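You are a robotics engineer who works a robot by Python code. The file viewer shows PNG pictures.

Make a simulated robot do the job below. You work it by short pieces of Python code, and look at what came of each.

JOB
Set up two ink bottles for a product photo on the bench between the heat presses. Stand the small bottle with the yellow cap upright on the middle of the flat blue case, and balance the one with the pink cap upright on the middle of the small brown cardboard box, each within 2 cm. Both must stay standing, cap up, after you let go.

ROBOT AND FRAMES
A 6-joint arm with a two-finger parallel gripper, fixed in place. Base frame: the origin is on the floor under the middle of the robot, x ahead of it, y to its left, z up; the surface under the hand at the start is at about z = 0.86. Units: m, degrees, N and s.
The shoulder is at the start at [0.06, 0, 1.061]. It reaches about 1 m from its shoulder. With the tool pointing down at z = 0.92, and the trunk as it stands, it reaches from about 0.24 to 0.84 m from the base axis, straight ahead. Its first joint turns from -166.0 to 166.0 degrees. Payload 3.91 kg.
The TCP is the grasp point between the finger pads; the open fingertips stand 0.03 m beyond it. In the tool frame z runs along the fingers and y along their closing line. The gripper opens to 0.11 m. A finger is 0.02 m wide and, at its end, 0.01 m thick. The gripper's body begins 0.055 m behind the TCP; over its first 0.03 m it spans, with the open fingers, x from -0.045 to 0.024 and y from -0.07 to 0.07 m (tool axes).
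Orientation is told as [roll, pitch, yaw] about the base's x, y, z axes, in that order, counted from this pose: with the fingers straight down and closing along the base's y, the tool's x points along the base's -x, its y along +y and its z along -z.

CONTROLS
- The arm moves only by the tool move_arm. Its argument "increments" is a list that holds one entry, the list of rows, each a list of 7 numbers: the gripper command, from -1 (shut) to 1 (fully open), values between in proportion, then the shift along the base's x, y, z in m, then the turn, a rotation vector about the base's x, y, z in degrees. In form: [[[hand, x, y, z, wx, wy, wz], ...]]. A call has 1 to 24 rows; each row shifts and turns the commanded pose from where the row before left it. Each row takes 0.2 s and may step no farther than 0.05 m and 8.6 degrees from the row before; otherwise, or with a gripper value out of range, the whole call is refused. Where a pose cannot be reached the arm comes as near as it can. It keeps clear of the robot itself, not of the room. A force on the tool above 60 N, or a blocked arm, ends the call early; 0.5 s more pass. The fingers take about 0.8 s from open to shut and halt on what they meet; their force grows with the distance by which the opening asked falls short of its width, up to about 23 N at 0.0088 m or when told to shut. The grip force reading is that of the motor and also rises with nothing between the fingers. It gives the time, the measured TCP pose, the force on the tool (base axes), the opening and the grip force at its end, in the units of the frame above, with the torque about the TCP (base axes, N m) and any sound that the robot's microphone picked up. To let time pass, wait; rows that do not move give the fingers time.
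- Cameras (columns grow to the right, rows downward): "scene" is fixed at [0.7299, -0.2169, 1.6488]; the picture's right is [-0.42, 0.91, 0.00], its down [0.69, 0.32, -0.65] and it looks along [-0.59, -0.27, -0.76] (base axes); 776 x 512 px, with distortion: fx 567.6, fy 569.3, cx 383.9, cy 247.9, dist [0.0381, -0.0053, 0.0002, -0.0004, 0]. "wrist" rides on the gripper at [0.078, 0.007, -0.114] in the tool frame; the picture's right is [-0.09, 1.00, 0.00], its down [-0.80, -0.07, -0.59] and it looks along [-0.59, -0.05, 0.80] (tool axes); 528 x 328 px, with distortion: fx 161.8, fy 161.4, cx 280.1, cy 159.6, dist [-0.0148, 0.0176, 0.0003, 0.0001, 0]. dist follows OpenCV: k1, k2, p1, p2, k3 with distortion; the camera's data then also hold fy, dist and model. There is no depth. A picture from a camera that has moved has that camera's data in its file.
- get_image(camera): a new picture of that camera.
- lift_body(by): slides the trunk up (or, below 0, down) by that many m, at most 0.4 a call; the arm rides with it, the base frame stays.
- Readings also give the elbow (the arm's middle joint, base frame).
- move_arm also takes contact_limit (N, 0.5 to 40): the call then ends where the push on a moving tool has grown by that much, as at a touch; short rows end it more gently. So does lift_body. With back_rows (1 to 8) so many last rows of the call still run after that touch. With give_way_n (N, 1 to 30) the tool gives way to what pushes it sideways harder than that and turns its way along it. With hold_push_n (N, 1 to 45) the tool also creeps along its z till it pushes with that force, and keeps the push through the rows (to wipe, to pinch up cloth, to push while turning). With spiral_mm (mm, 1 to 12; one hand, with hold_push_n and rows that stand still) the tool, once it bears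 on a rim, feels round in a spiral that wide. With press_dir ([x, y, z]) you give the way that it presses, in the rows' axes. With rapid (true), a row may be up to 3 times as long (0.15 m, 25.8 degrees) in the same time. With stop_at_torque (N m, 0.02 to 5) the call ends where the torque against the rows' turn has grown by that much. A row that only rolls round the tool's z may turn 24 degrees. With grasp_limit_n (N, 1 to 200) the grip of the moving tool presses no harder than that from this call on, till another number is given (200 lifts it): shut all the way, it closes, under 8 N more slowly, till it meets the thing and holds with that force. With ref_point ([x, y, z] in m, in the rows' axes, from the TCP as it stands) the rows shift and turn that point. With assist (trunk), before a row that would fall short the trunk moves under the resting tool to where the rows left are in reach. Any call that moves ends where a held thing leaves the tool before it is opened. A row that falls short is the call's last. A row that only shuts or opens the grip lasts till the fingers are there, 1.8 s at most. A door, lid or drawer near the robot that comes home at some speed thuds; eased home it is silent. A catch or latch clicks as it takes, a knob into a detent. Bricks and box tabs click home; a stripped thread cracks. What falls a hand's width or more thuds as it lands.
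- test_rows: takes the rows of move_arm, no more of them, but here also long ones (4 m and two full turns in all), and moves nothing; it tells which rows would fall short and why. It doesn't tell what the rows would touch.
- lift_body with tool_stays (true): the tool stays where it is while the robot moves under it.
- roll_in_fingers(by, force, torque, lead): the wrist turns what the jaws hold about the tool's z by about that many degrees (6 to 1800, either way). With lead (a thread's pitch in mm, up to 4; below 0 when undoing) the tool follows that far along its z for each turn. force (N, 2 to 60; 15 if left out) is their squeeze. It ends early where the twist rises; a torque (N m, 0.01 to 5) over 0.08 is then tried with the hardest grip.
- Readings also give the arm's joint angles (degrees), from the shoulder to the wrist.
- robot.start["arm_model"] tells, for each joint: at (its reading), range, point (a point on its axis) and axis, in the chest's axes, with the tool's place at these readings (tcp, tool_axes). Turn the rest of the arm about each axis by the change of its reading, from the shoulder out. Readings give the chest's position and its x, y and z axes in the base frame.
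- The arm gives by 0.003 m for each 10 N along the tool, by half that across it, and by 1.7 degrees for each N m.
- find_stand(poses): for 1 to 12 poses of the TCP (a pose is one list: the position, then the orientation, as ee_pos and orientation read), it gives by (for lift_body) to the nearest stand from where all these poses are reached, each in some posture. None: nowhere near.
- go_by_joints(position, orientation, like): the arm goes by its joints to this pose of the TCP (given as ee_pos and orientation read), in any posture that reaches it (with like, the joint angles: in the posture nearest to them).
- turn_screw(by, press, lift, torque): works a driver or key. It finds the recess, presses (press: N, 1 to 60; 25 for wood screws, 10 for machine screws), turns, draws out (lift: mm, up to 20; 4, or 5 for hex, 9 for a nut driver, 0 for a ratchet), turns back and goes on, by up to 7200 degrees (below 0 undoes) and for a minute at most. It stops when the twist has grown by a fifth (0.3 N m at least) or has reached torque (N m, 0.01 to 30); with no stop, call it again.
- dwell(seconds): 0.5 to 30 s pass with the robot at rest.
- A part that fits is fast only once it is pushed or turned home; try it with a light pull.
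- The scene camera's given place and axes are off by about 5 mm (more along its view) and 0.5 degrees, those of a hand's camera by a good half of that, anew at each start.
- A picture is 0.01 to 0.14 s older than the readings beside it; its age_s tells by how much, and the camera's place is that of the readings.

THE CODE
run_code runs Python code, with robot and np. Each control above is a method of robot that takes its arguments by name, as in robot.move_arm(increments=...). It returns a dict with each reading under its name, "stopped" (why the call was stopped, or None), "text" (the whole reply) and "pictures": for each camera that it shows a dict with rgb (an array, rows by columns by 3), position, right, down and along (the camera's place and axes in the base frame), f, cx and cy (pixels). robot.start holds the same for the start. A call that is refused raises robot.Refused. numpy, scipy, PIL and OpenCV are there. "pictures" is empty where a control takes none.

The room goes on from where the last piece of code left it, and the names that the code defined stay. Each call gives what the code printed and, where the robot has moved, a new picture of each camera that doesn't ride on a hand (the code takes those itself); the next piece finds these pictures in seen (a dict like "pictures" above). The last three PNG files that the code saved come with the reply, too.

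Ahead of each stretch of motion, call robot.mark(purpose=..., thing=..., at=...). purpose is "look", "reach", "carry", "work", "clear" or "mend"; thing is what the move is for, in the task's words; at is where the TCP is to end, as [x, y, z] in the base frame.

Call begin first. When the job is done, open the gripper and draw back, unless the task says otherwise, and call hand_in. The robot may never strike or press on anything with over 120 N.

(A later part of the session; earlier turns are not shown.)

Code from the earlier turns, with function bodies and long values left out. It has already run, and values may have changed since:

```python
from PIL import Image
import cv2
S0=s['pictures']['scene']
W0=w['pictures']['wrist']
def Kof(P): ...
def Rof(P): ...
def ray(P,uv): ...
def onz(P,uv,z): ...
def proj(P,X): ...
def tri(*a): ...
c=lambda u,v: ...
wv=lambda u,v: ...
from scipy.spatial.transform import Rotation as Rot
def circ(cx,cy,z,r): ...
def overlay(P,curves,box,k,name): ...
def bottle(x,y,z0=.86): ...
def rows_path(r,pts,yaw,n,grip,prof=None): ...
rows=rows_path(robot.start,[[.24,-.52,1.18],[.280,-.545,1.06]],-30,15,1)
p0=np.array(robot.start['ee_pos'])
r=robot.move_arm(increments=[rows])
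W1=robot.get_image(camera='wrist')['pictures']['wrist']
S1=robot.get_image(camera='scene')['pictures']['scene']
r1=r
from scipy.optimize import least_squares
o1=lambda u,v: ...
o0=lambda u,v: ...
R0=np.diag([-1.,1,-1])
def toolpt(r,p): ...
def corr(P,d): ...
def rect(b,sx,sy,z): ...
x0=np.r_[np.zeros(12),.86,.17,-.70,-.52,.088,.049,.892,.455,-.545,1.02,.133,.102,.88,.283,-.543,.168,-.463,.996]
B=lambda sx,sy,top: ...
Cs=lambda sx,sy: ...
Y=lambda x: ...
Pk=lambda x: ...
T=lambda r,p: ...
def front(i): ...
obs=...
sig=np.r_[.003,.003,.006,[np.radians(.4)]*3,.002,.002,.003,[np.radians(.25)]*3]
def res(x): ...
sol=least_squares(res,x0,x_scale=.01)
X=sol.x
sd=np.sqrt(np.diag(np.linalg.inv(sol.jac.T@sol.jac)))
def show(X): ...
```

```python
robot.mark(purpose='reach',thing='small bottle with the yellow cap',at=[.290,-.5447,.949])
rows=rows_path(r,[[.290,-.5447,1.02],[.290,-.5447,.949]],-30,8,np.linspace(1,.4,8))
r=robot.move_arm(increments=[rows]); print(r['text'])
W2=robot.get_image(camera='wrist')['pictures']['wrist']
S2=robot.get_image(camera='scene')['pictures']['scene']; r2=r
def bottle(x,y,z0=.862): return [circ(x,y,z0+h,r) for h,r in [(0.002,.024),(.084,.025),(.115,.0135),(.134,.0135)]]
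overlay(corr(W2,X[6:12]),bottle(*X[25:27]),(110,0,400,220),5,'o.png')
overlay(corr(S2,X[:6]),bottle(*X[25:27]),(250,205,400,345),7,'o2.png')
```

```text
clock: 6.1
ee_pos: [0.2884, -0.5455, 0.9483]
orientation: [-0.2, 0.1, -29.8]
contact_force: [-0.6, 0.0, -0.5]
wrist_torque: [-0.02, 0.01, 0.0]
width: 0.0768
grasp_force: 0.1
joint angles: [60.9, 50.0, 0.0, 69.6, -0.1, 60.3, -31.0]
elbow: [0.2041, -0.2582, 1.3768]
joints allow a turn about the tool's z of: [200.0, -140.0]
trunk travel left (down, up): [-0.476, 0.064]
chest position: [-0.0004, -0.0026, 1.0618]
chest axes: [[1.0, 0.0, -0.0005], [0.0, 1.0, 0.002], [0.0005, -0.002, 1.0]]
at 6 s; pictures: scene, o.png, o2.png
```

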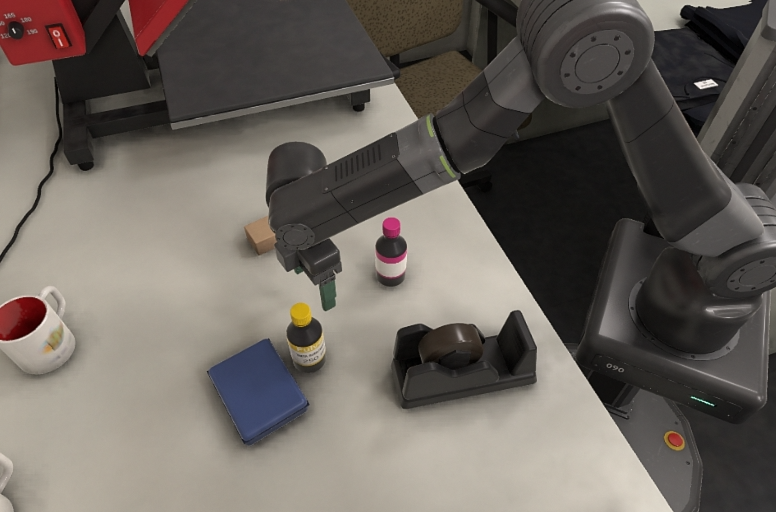

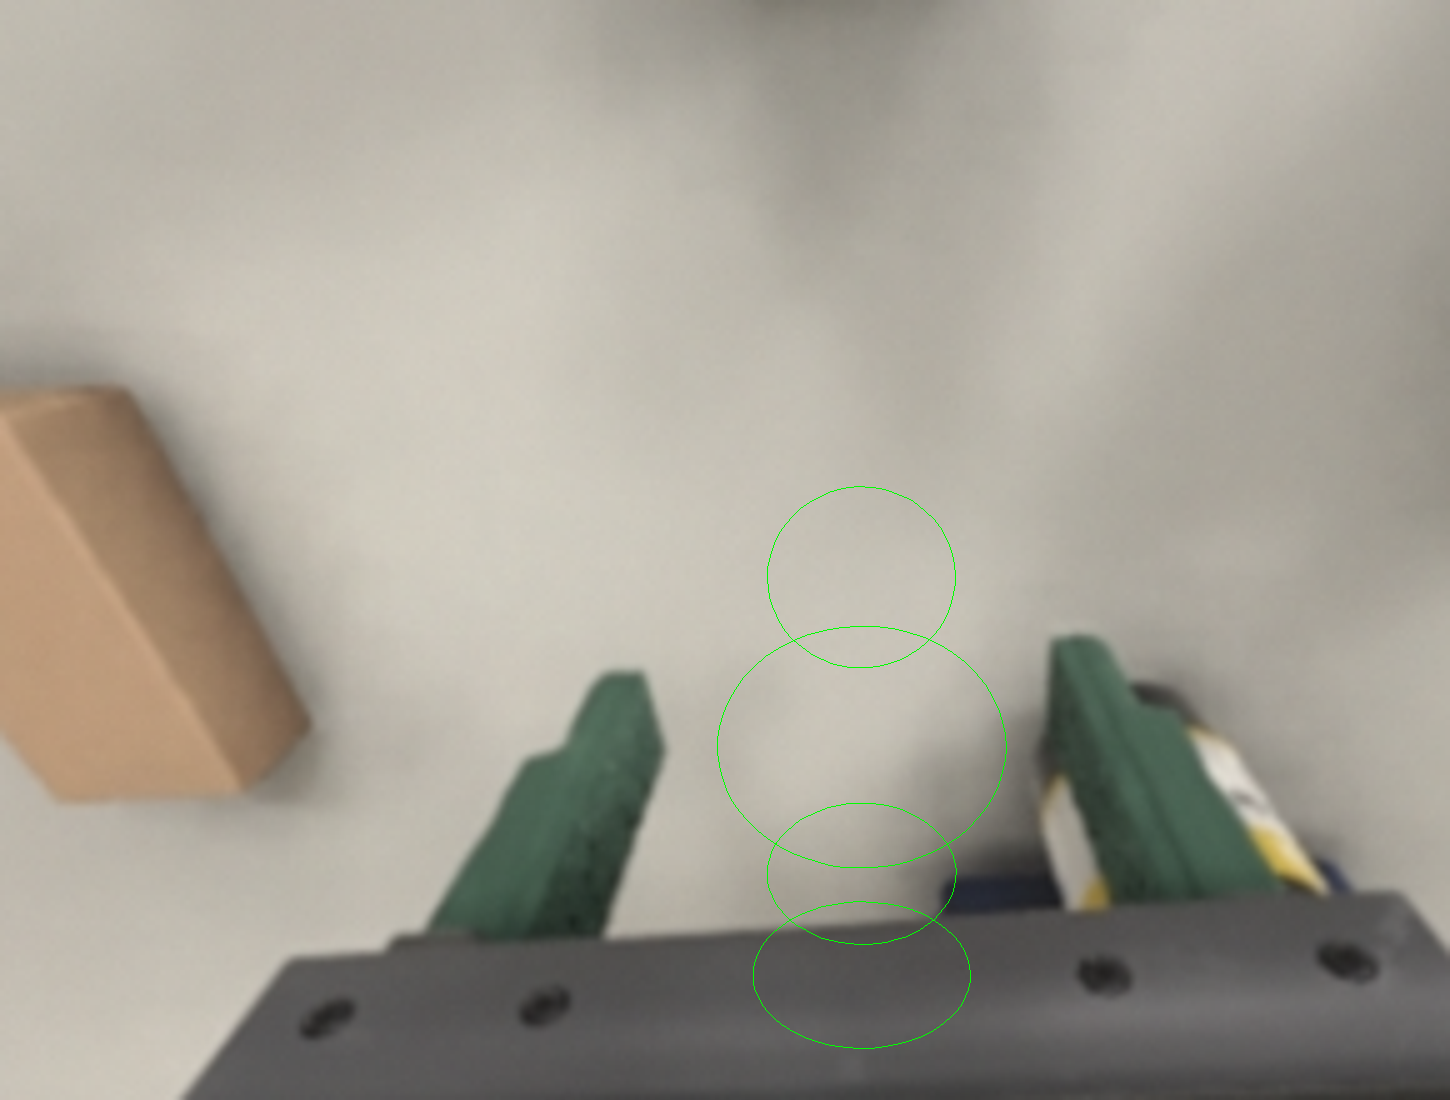

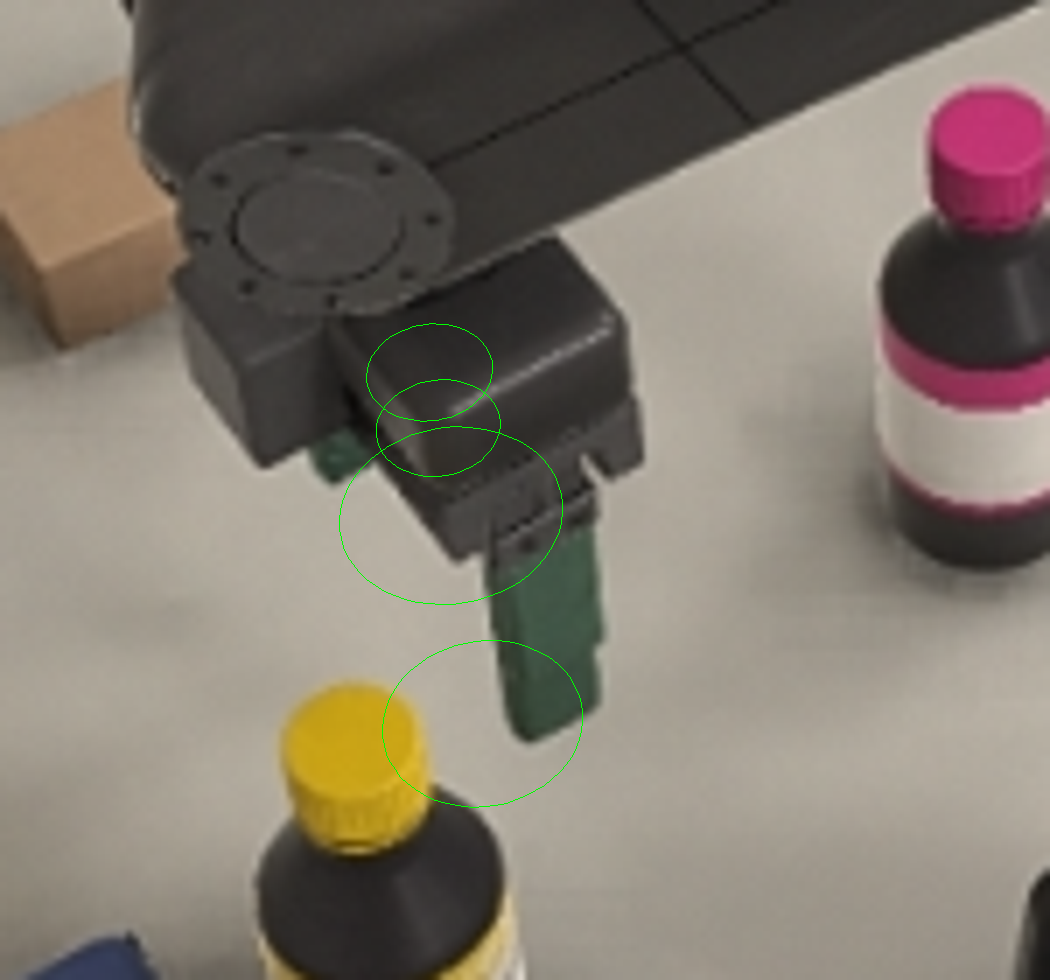

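```python
S3=robot.get_image(camera='scene')['pictures']['scene']
def capblob(P,kind,box=None):
    hsv=cv2.cvtColor(P['rgb'],cv2.COLOR_RGB2HSV).astype(int);h,s,v=hsv[...,0],hsv[...,1],hsv[...,2]
    m={'y':(h>18)&(h<32)&(s>190)&(v>110),'p':(h>158)&(h<175)&(s>150)&(v>100),'b':(h>105)&(h<125)&(s>70)&(v>50),'box':(h>7)&(h<17)&(s>65)&(s<130)&(v>100)}[kind]
    n,l,st,ce=cv2.connectedComponentsWithStats(m.astype(np.uint8))
    return [(st[i].tolist(),ce[i].round(1).tolist()) for i in range(1,n) if st[i,4]>120]
for k in ('y','p','b'):
    for P in (S0,S2,S3): print(k,capblob(P,k))
Image.fromarray(S3['rgb'][190:460,190:440]).resize((1250,1350),Image.BICUBIC).save('s3c.png')
```

```text
y [([303, 253, 17, 20, 282], [311.4, 262.2])]
y [([291, 304, 19, 22, 329], [300.4, 314.1])]
y [([291, 304, 19, 22, 330], [300.4, 314.1])]
p [([383, 218, 17, 20, 272], [390.9, 227.1])]
p [([383, 218, 17, 20, 259], [391.2, 226.9])]
p [([383, 218, 17, 20, 260], [391.2, 226.9])]
b [([210, 340, 97, 103, 5656], [257.3, 389.3])]
b [([210, 340, 97, 102, 5628], [257.3, 389.4])]
b [([210, 340, 97, 102, 5630], [257.3, 389.4])]
at 6 s; pictures: s3c.png
```

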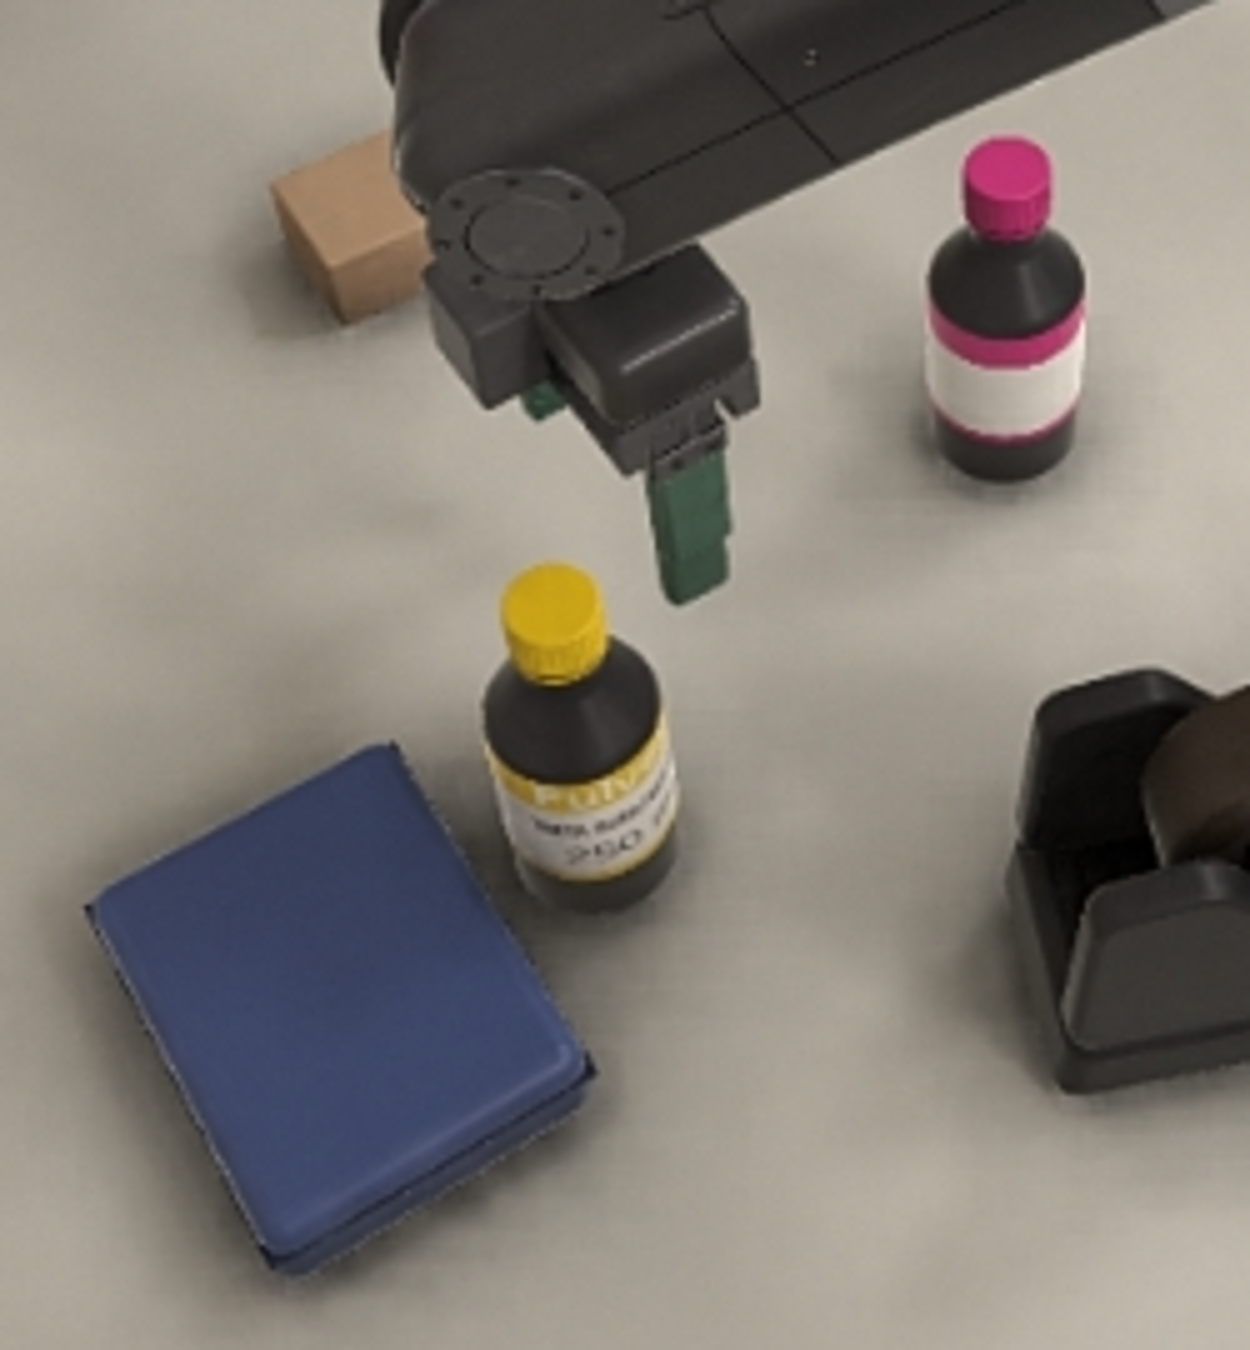

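```python
SC=corr(S3,X[:6])
Yn=onz(SC,c(552,603),X[29]); print(Yn)
d=Yn[:2]-np.array(r['ee_pos'][:2]); a=np.radians(-30)
ex=np.array([np.cos(a),np.sin(a)]); ey=np.array([-np.sin(a),np.cos(a)])
print('ahead',d@ex,'side',d@ey,np.degrees(np.arctan2(d[1],d[0])))
overlay(SC,bottle(*Yn[:2]),(250,260,370,390),8,'o.png')
overlay(corr(W2,X[6:12]),bottle(*Yn[:2]),(260,100,420,210),7,'o2.png')
```

```text
[ 0.379  -0.5111  0.996 ]
ahead 0.061289591679675 side 0.07509940846344625 20.781673966462453
at 6 s; pictures: o.png, o2.png
```

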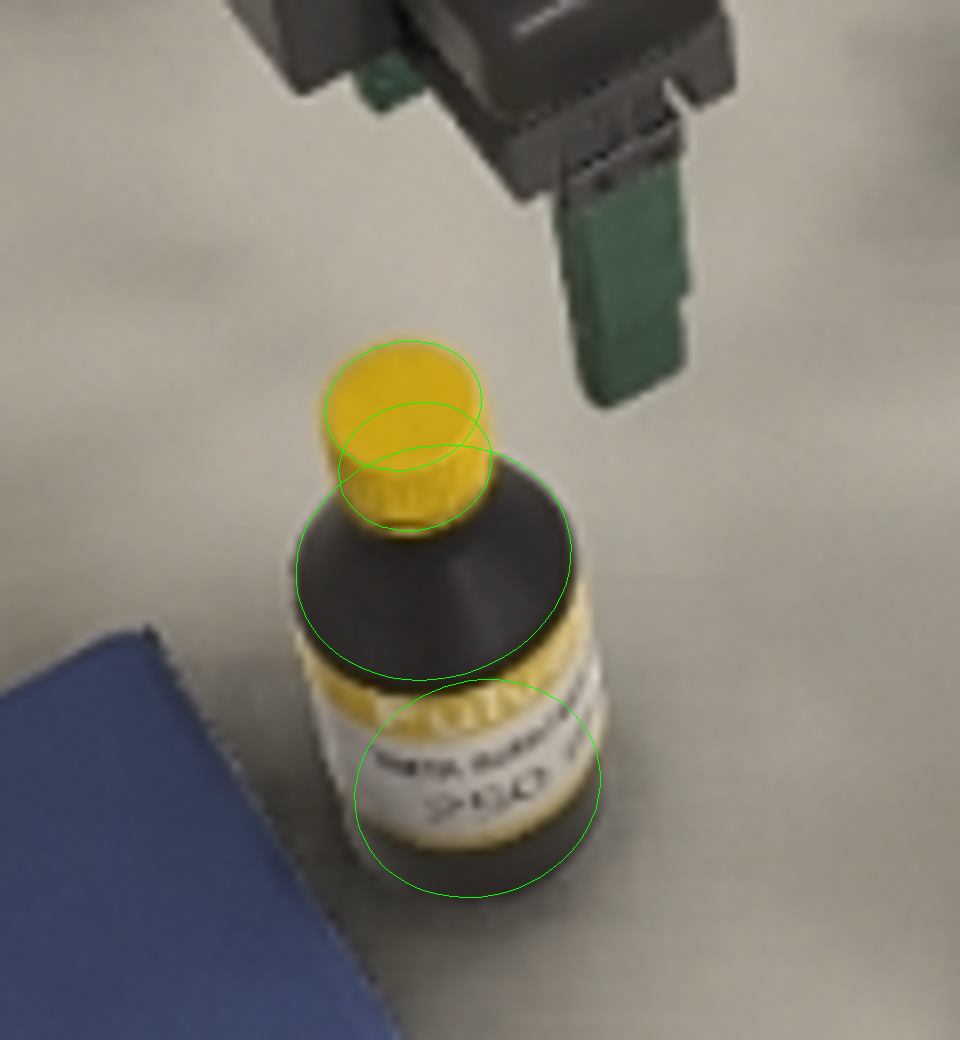

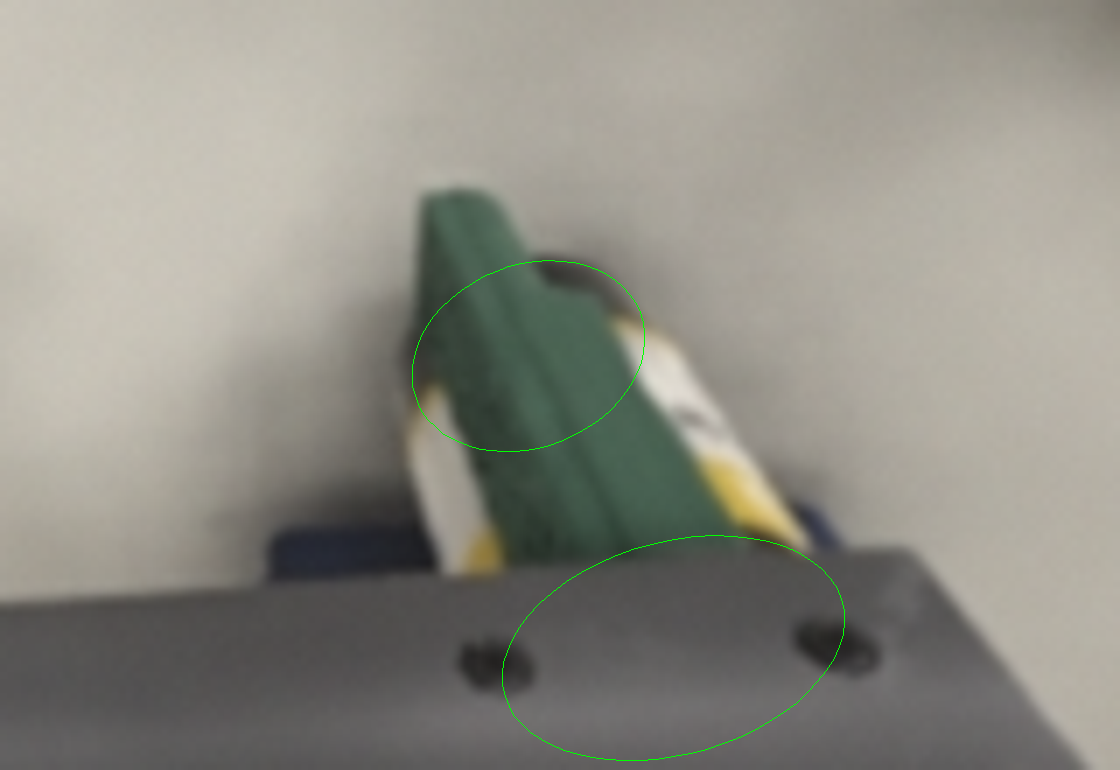

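```python
p=np.array(r['ee_pos'])
E=lambda a,s,z:[*(p[:2]+a*ex+s*ey),z]
g=np.r_[[.4]*4,np.linspace(.4,.6,4),[.6]*3]
rows=rows_path(r,[E(-.002,.06,.965),E(0,.075,.975),E(.045,.075,.972),[Yn[0],Yn[1],.950]],-30,11,g)
disp=[onz(SC,q,z) for q,z in [((392,359),.88),((397,331),.94),((402,400),.88)]]; print(disp)
q=p.copy(); mn=9
for row in rows:
    q=q+row[1:4]; w=(row[0]+1)/2*.11; dd=Yn[:2]-q[:2]; A,Sd=dd@ex,dd@ey
    cl=min(np.hypot(max(abs(A)-.012,0),max(abs(Sd-sg*(w/2+.007))-.007,0)) for sg in(1,-1))-.027
    mn=min(mn,cl); print(q,round(cl,4),round(min(np.linalg.norm(q[:2]+ey*(w/2+.014)-D[:2]) for D in disp),3))
if mn>.01:
    robot.mark(purpose='mend',thing='small bottle with the yellow cap',at=[float(Yn[0]),float(Yn[1]),.95])
    r=robot.move_arm(increments=[rows]); print(r['text'])
    W4=robot.get_image(camera='wrist')['pictures']['wrist']; r4=r
    S4=robot.get_image(camera='scene')['pictures']['scene']
    overlay(corr(W4,X[6:12]),bottle(*r['ee_pos'][:2]),(180,60,400,220),6,'o.png')
    overlay(corr(S4,X[:6]),bottle(*r['ee_pos'][:2]),(240,260,370,390),7,'o2.png')
```

```text
[array([ 0.334 , -0.3888,  0.88  ]), array([ 0.3199, -0.3879,  0.94  ]), array([ 0.3887, -0.3476,  0.88  ])]
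[ 0.2896 -0.5433  0.949 ] 0.0263 0.11
[ 0.293  -0.5369  0.9511] 0.0242 0.104
[ 0.2986 -0.527   0.9545] 0.0227 0.093
[ 0.3064 -0.5147  0.959 ] 0.0221 0.08
[ 0.3173 -0.5023  0.9644] 0.0213 0.069
[ 0.3332 -0.4952  0.9684] 0.0203 0.065
[ 0.3502 -0.4974  0.9676] 0.0173 0.075
[ 0.3637 -0.5029  0.9631] 0.0168 0.087
[ 0.3728 -0.5076  0.9571] 0.0169 0.096
[ 0.3776 -0.5103  0.952 ] 0.017 0.102
[ 0.379  -0.5111  0.95  ] 0.017 0.103
clock: 8.6
ee_pos: [0.3805, -0.5123, 0.9495]
orientation: [0.0, -0.1, -30.3]
contact_force: [-0.2, -0.3, -0.8]
wrist_torque: [0.0, -0.01, 0.0]
width: 0.0875
grasp_force: 0.0
joint angles: [51.8, 51.2, 0.0, 66.9, 0.1, 61.8, -21.6]
elbow: [0.2473, -0.2404, 1.3695]
joints allow a turn about the tool's z of: [190.0, -150.0]
trunk travel left (down, up): [-0.476, 0.064]
chest position: [0.0011, -0.0034, 1.0605]
chest axes: [[1.0, 0.0, -0.0008], [0.0, 1.0, 0.0019], [0.0008, -0.0019, 1.0]]
at 9 s; pictures: scene, o.png, o2.png
```

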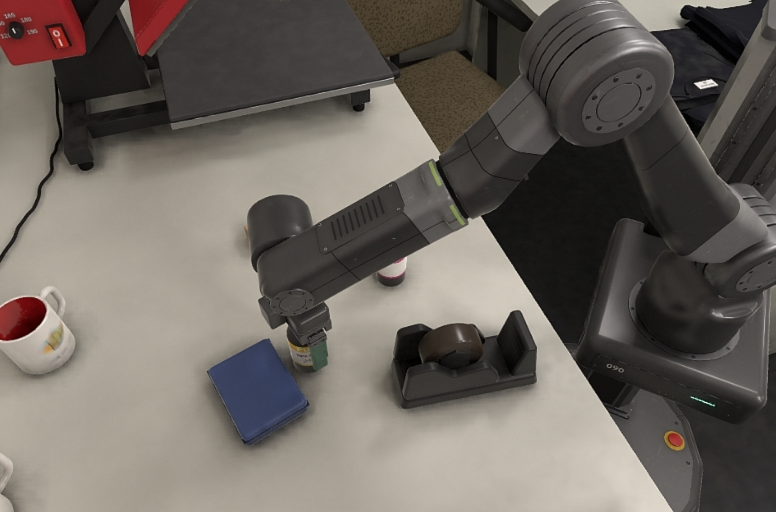

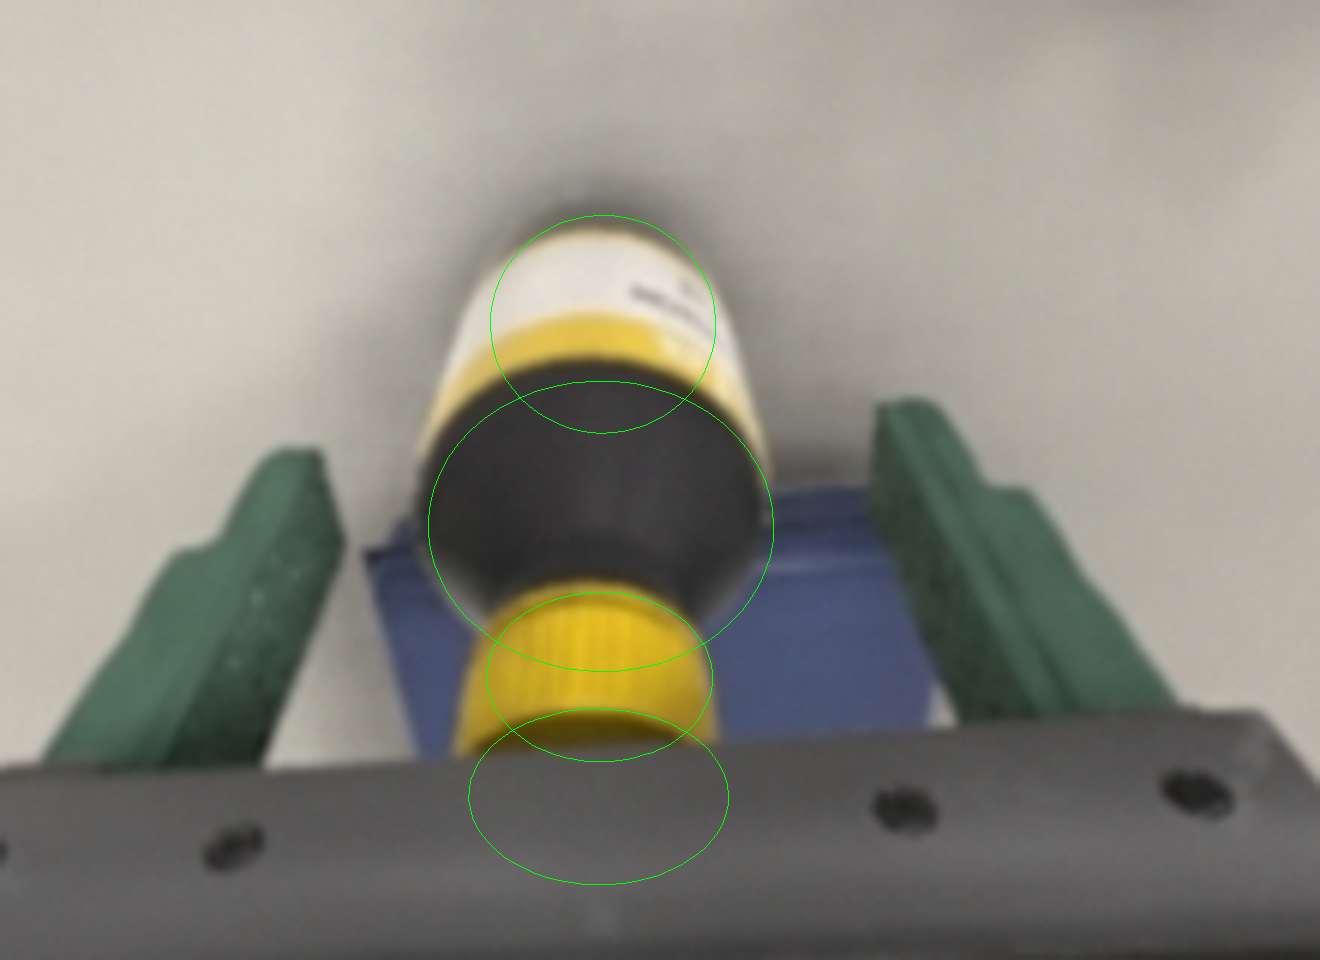

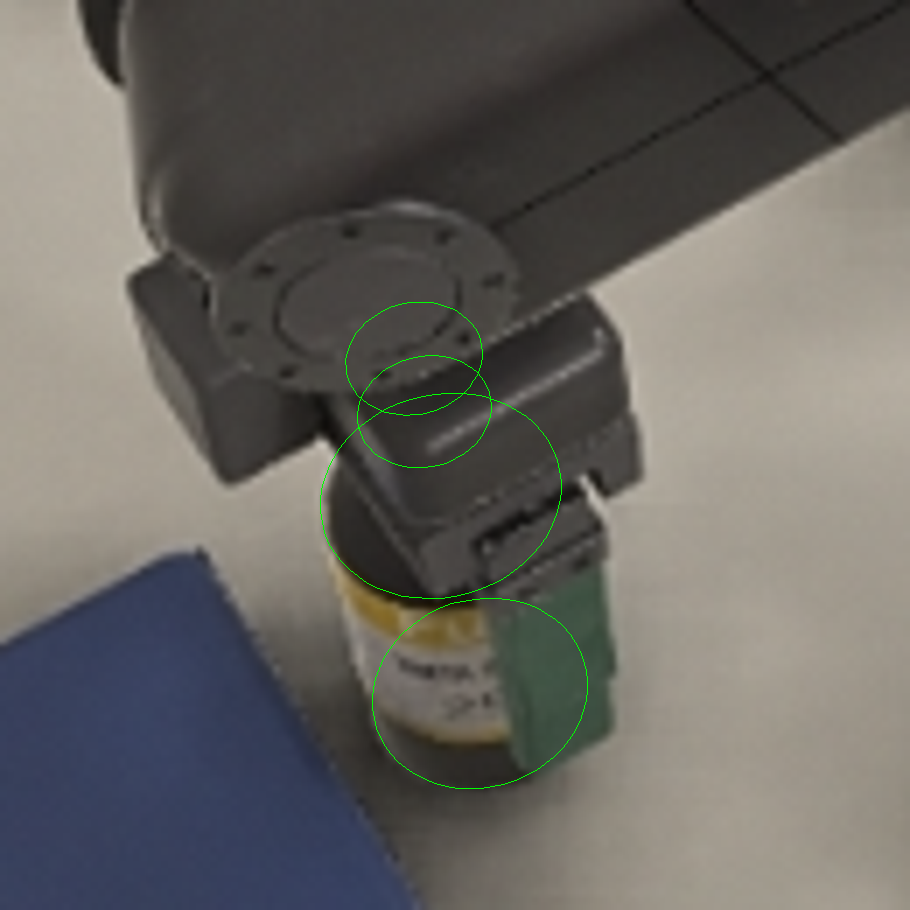

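```python
robot.mark(purpose='reach',thing='small bottle with the yellow cap',at=r['ee_pos'])
r=robot.move_arm(increments=[[[-1,0,0,0,0,0,0]]]); print(r['text'])
W5=robot.get_image(camera='wrist')['pictures']['wrist']; r5=r
S5=robot.get_image(camera='scene')['pictures']['scene']
caseC=[rect(X[19:25],a,b,X[24]) for a,b in[(-1,-1),(-1,1),(1,1),(1,-1)]]
overlay(corr(W5,X[6:12]),bottle(*r['ee_pos'][:2])+[caseC],(180,60,400,220),6,'o.png')
print(capblob(S5,'b'))
```

```text
clock: 10.1
ee_pos: [0.3804, -0.5122, 0.9498]
orientation: [0.3, -0.1, -30.3]
contact_force: [0.1, -0.4, 1.8]
mean force: [-0.17, -0.15, 1.23]
wrist_torque: [-0.03, 0.03, -0.04]
width: 0.0504
grasp_force: 21.9
joint angles: [51.9, 51.2, 0.0, 66.7, 0.3, 62.0, -21.8]
elbow: [0.2473, -0.2404, 1.3695]
joints allow a turn about the tool's z of: [190.0, -150.0]
trunk travel left (down, up): [-0.476, 0.064]
chest position: [0.0008, -0.0032, 1.0605]
chest axes: [[1.0, -0.0001, -0.0006], [0.0001, 1.0, 0.0017], [0.0006, -0.0017, 1.0]]
[([210, 340, 97, 101, 5612], [257.2, 389.3])]
at 10 s; pictures: scene, o.png
```

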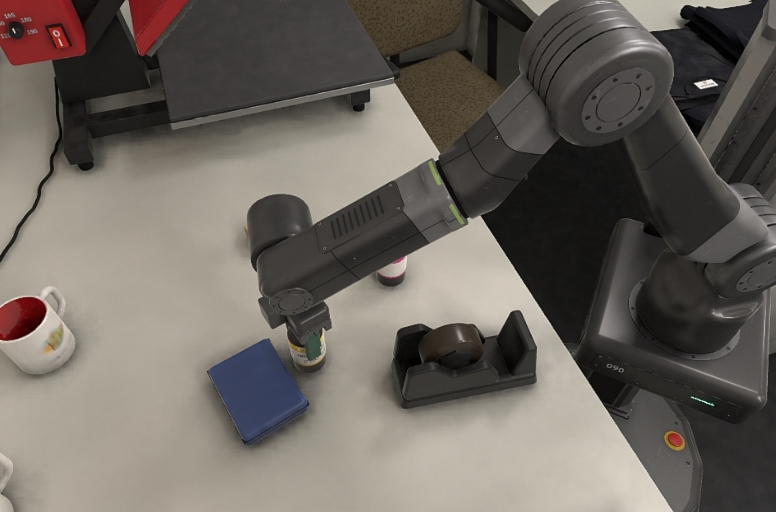

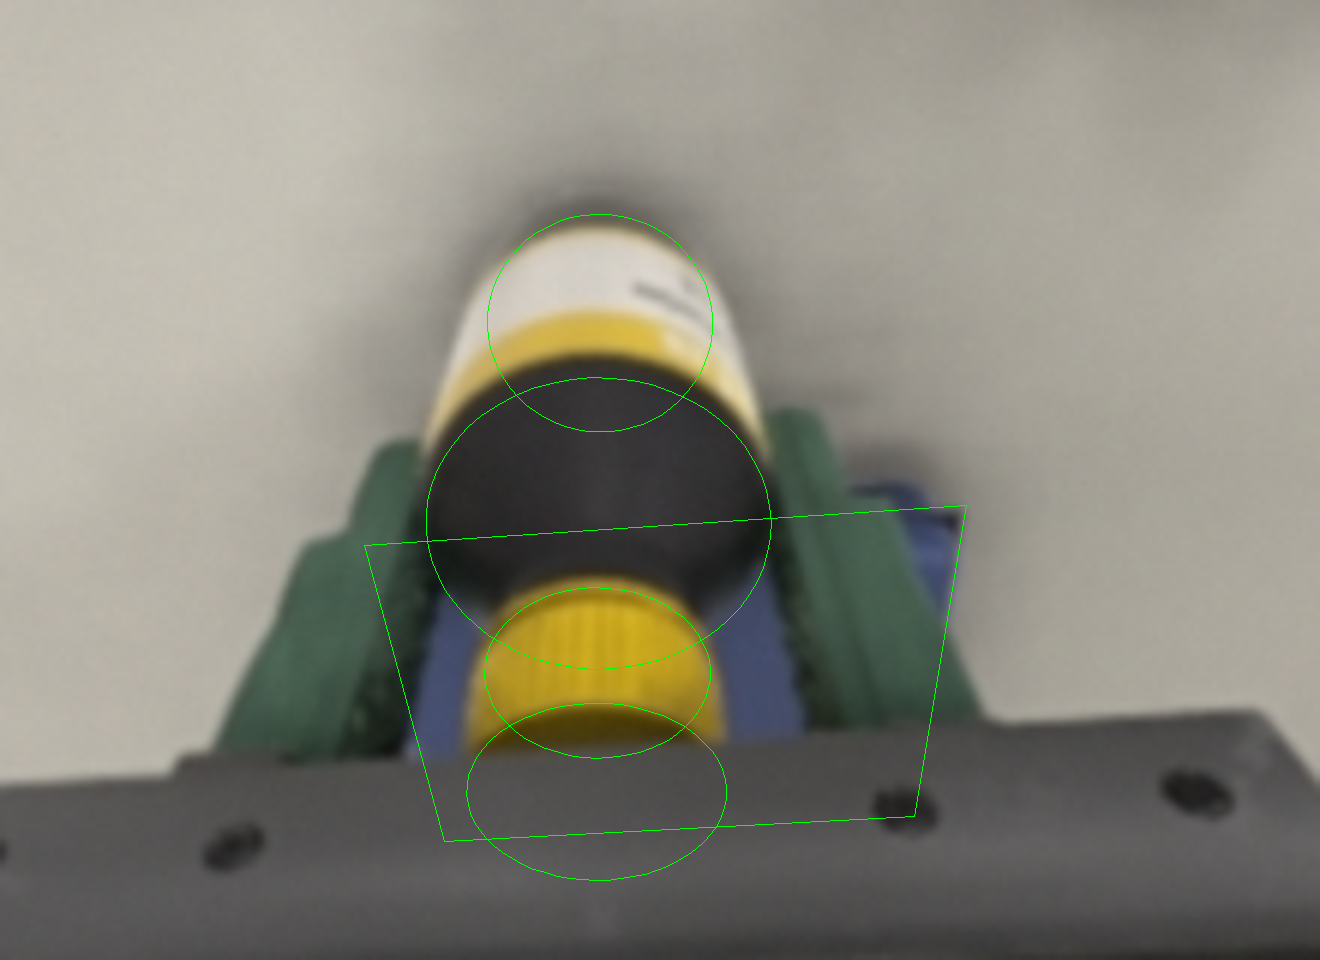

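```python
p=r['ee_pos']; tx,ty=.4628,-.5492
robot.mark(purpose='carry',thing='small bottle with the yellow cap',at=[tx,ty,.98])
rows=rows_path(r,[[p[0],p[1],1.0],[p[0],p[1],1.025],[tx,ty,1.03],[tx,ty,.996]],None,11,-1)
r=robot.move_arm(increments=[rows]); print(r['text'])
W6=robot.get_image(camera='wrist')['pictures']['wrist']; r6=r
S6=robot.get_image(camera='scene')['pictures']['scene']
dz=r['ee_pos'][2]-r5['ee_pos'][2]
overlay(corr(W6,X[6:12]),bottle(*r['ee_pos'][:2],.862+dz)+[caseC],(180,40,400,220),6,'o.png')
overlay(corr(S6,X[:6]),bottle(*r['ee_pos'][:2],.862+dz)+[caseC],(190,300,340,450),7,'o2.png')
```

```text
clock: 12.7
ee_pos: [0.4635, -0.5489, 0.9951]
orientation: [0.3, 0.0, -30.3]
contact_force: [-1.2, 0.1, -2.8]
wrist_torque: [0.04, -0.03, -0.03]
width: 0.0504
grasp_force: 22.3
joint angles: [48.3, 57.6, 0.0, 45.7, 0.3, 76.7, -18.1]
elbow: [0.2865, -0.2513, 1.3339]
joints allow a turn about the tool's z of: [190.0, -150.0]
trunk travel left (down, up): [-0.476, 0.064]
chest position: [0.0015, -0.0036, 1.0605]
chest axes: [[1.0, 0.0, -0.0012], [0.0, 1.0, 0.0021], [0.0012, -0.0021, 1.0]]
at 13 s; pictures: scene, o.png, o2.png
```

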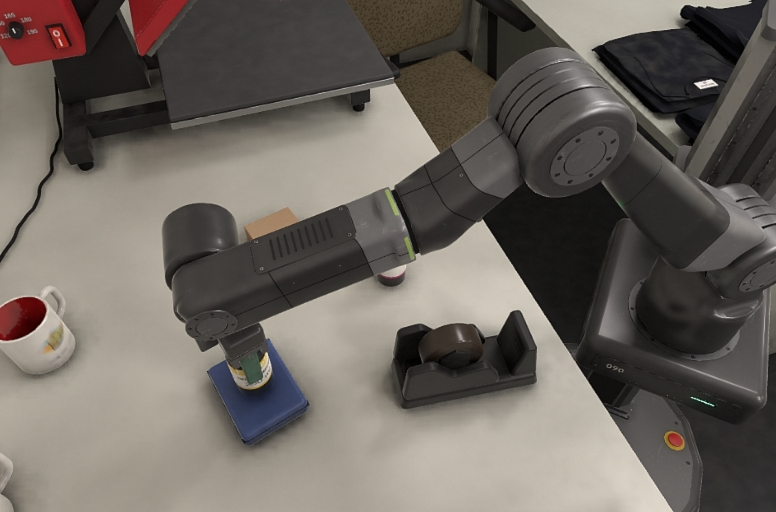

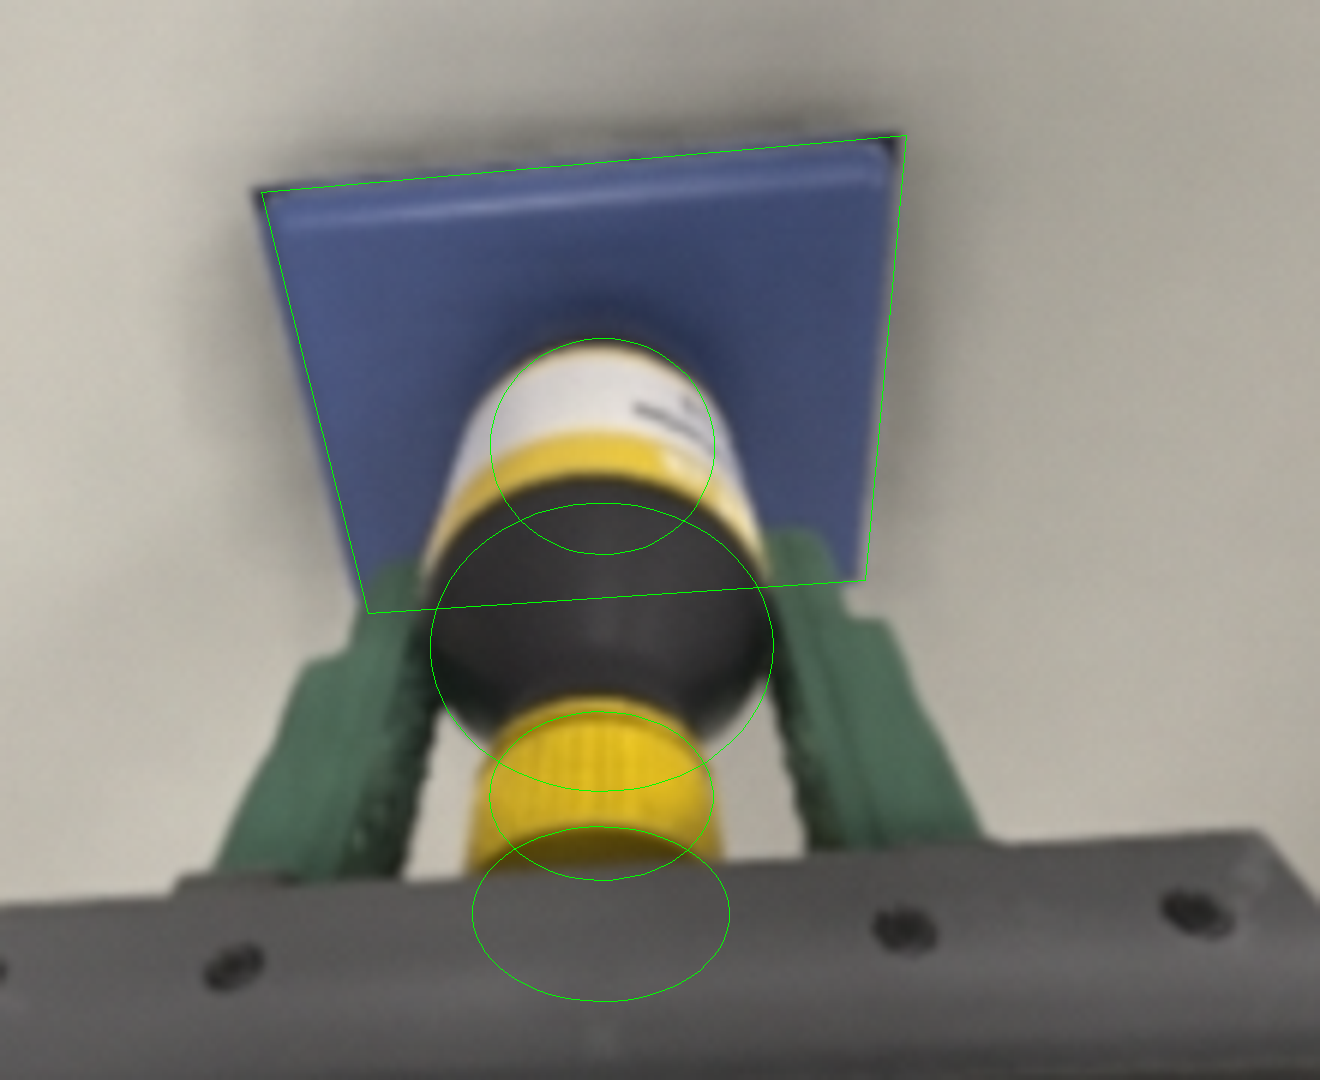

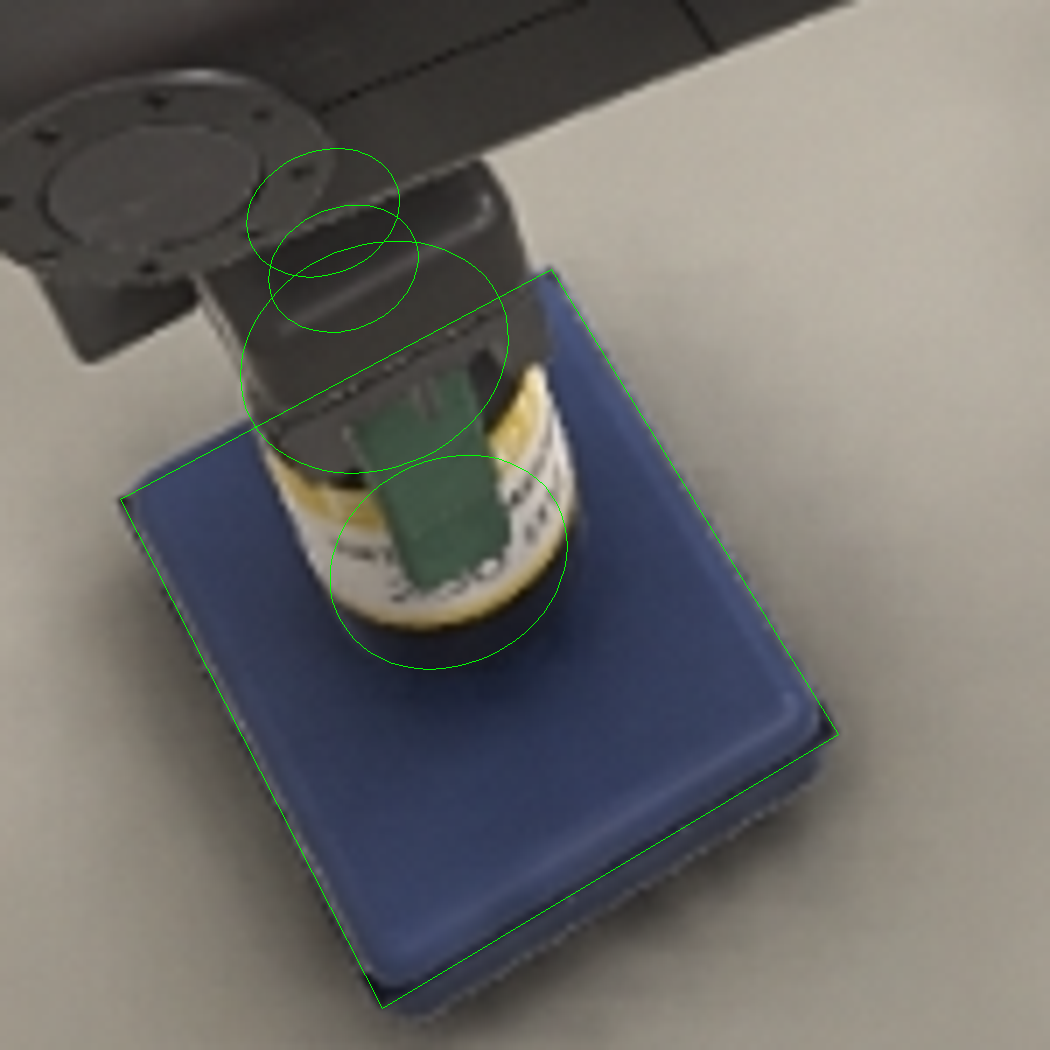

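```python
robot.mark(purpose='carry',thing='small bottle with the yellow cap',at=[tx,ty,.98])
rows=[[-1,0,0,-.003,0,0,0]]*3+[[-1,0,0,-.0015,0,0,0]]*11
r=robot.move_arm(increments=[rows],contact_limit=2.5); print(r['text'])
W7=robot.get_image(camera='wrist')['pictures']['wrist']
overlay(corr(W7,X[6:12]),bottle(*r['ee_pos'][:2],.862+r['ee_pos'][2]-r5['ee_pos'][2])+[caseC],(180,40,400,220),4,'o.png')
```

```text
clock: 14.4
ee_pos: [0.4629, -0.5481, 0.9847]
orientation: [0.4, 0.0, -30.4]
contact_force: [1.0, 0.0, -2.4]
wrist_torque: [0.0, -0.02, 0.03]
width: 0.0504
grasp_force: 22.0
joint angles: [48.3, 58.2, 0.0, 46.2, 0.4, 75.5, -18.2]
elbow: [0.2877, -0.2528, 1.331]
joints allow a turn about the tool's z of: [190.0, -150.0]
trunk travel left (down, up): [-0.476, 0.064]
chest position: [0.0015, -0.0036, 1.0604]
chest axes: [[1.0, 0.0, -0.0012], [0.0, 1.0, 0.0021], [0.0012, -0.0021, 1.0]]
stopped in row 6: the force on the tool changed by as much as was asked; the commanded pose now lies on the row's line, as far along as the tool got
at 14 s; pictures: scene, o.png
```

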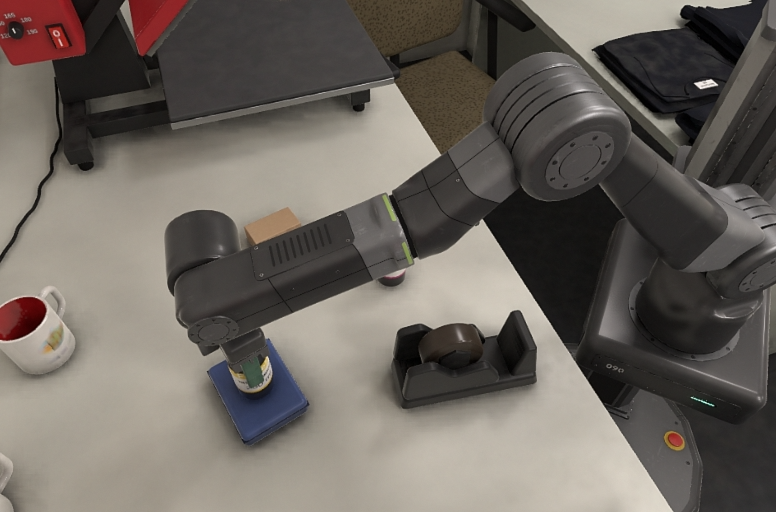

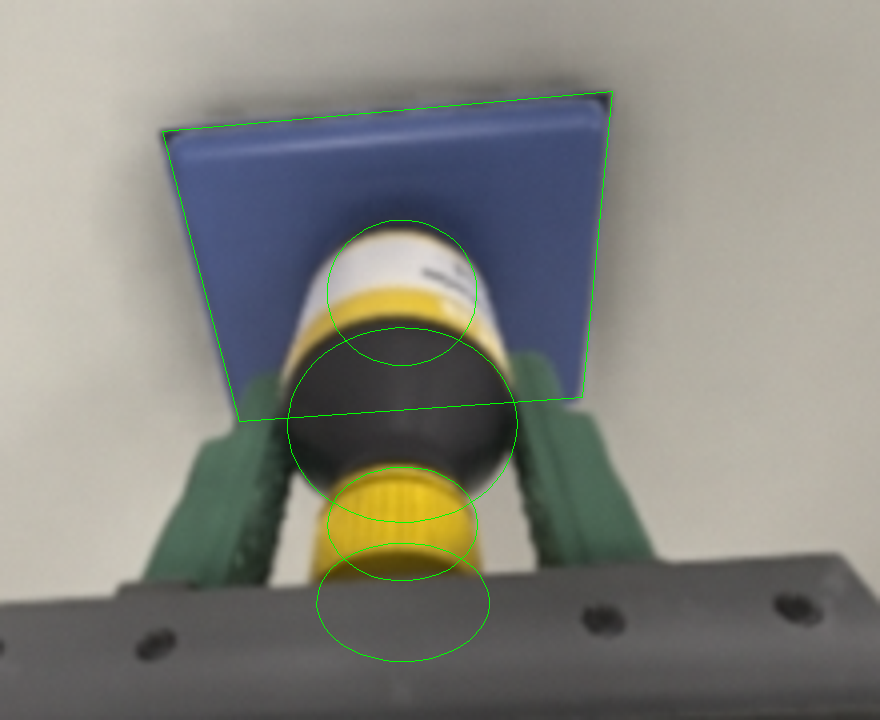

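```python
r=robot.move_arm(increments=[[[-1,0,0,-.0008,0,0,0]]*12],contact_limit=4.5); print(r['text'])
```

```text
clock: 15.7
ee_pos: [0.4628, -0.5479, 0.9847]
orientation: [0.4, 0.0, -30.4]
contact_force: [0.2, -0.8, -1.9]
wrist_torque: [0.01, -0.06, 0.01]
width: 0.0504
grasp_force: 22.2
joint angles: [48.4, 58.2, 0.0, 46.2, 0.4, 75.5, -18.2]
elbow: [0.2877, -0.2528, 1.331]
joints allow a turn about the tool's z of: [190.0, -150.0]
trunk travel left (down, up): [-0.476, 0.064]
chest position: [0.0014, -0.0035, 1.0604]
chest axes: [[1.0, 0.0001, -0.0012], [-0.0001, 1.0, 0.002], [0.0012, -0.002, 1.0]]
stopped in row 4: the force on the tool changed by as much as was asked; the commanded pose now lies on the row's line, as far along as the tool got
at 16 s; pictures: scene
```

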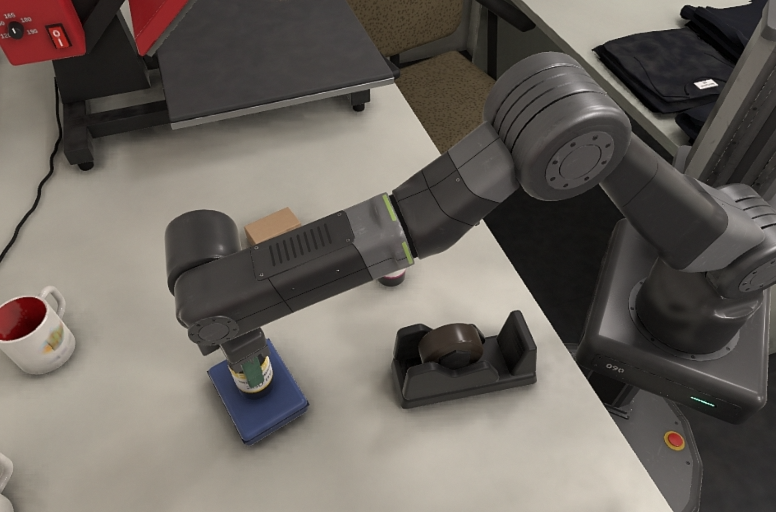

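```python
robot.mark(purpose='clear',thing='small bottle with the yellow cap',at=r['ee_pos'])
r=robot.move_arm(increments=[[[-.12,0,0,-.0007,0,0,0],[0.0,0,0,0,0,0,0],[.6,0,0,0,0,0,0]]]); print(r['text'])
W8=robot.get_image(camera='wrist')['pictures']['wrist']
overlay(corr(W8,X[6:12]),bottle(*r['ee_pos'][:2],.897)+[caseC],(180,40,400,220),4,'o.png')
```

```text
clock: 17.1
ee_pos: [0.4623, -0.547, 0.9842]
orientation: [0.2, -0.3, -30.3]
contact_force: [-1.1, 0.0, -0.3]
mean force: [0.0, 0.09, -0.02]
wrist_torque: [0.0, -0.02, 0.0]
width: 0.0875
grasp_force: 0.1
joint angles: [48.3, 58.1, 0.0, 46.5, 0.2, 75.1, -18.0]
elbow: [0.287, -0.2506, 1.3344]
joints allow a turn about the tool's z of: [190.0, -150.0]
trunk travel left (down, up): [-0.476, 0.064]
chest position: [0.0013, -0.0035, 1.0605]
chest axes: [[1.0, 0.0, -0.0011], [0.0, 1.0, 0.0019], [0.0011, -0.0019, 1.0]]
at 17 s; pictures: scene, o.png
```

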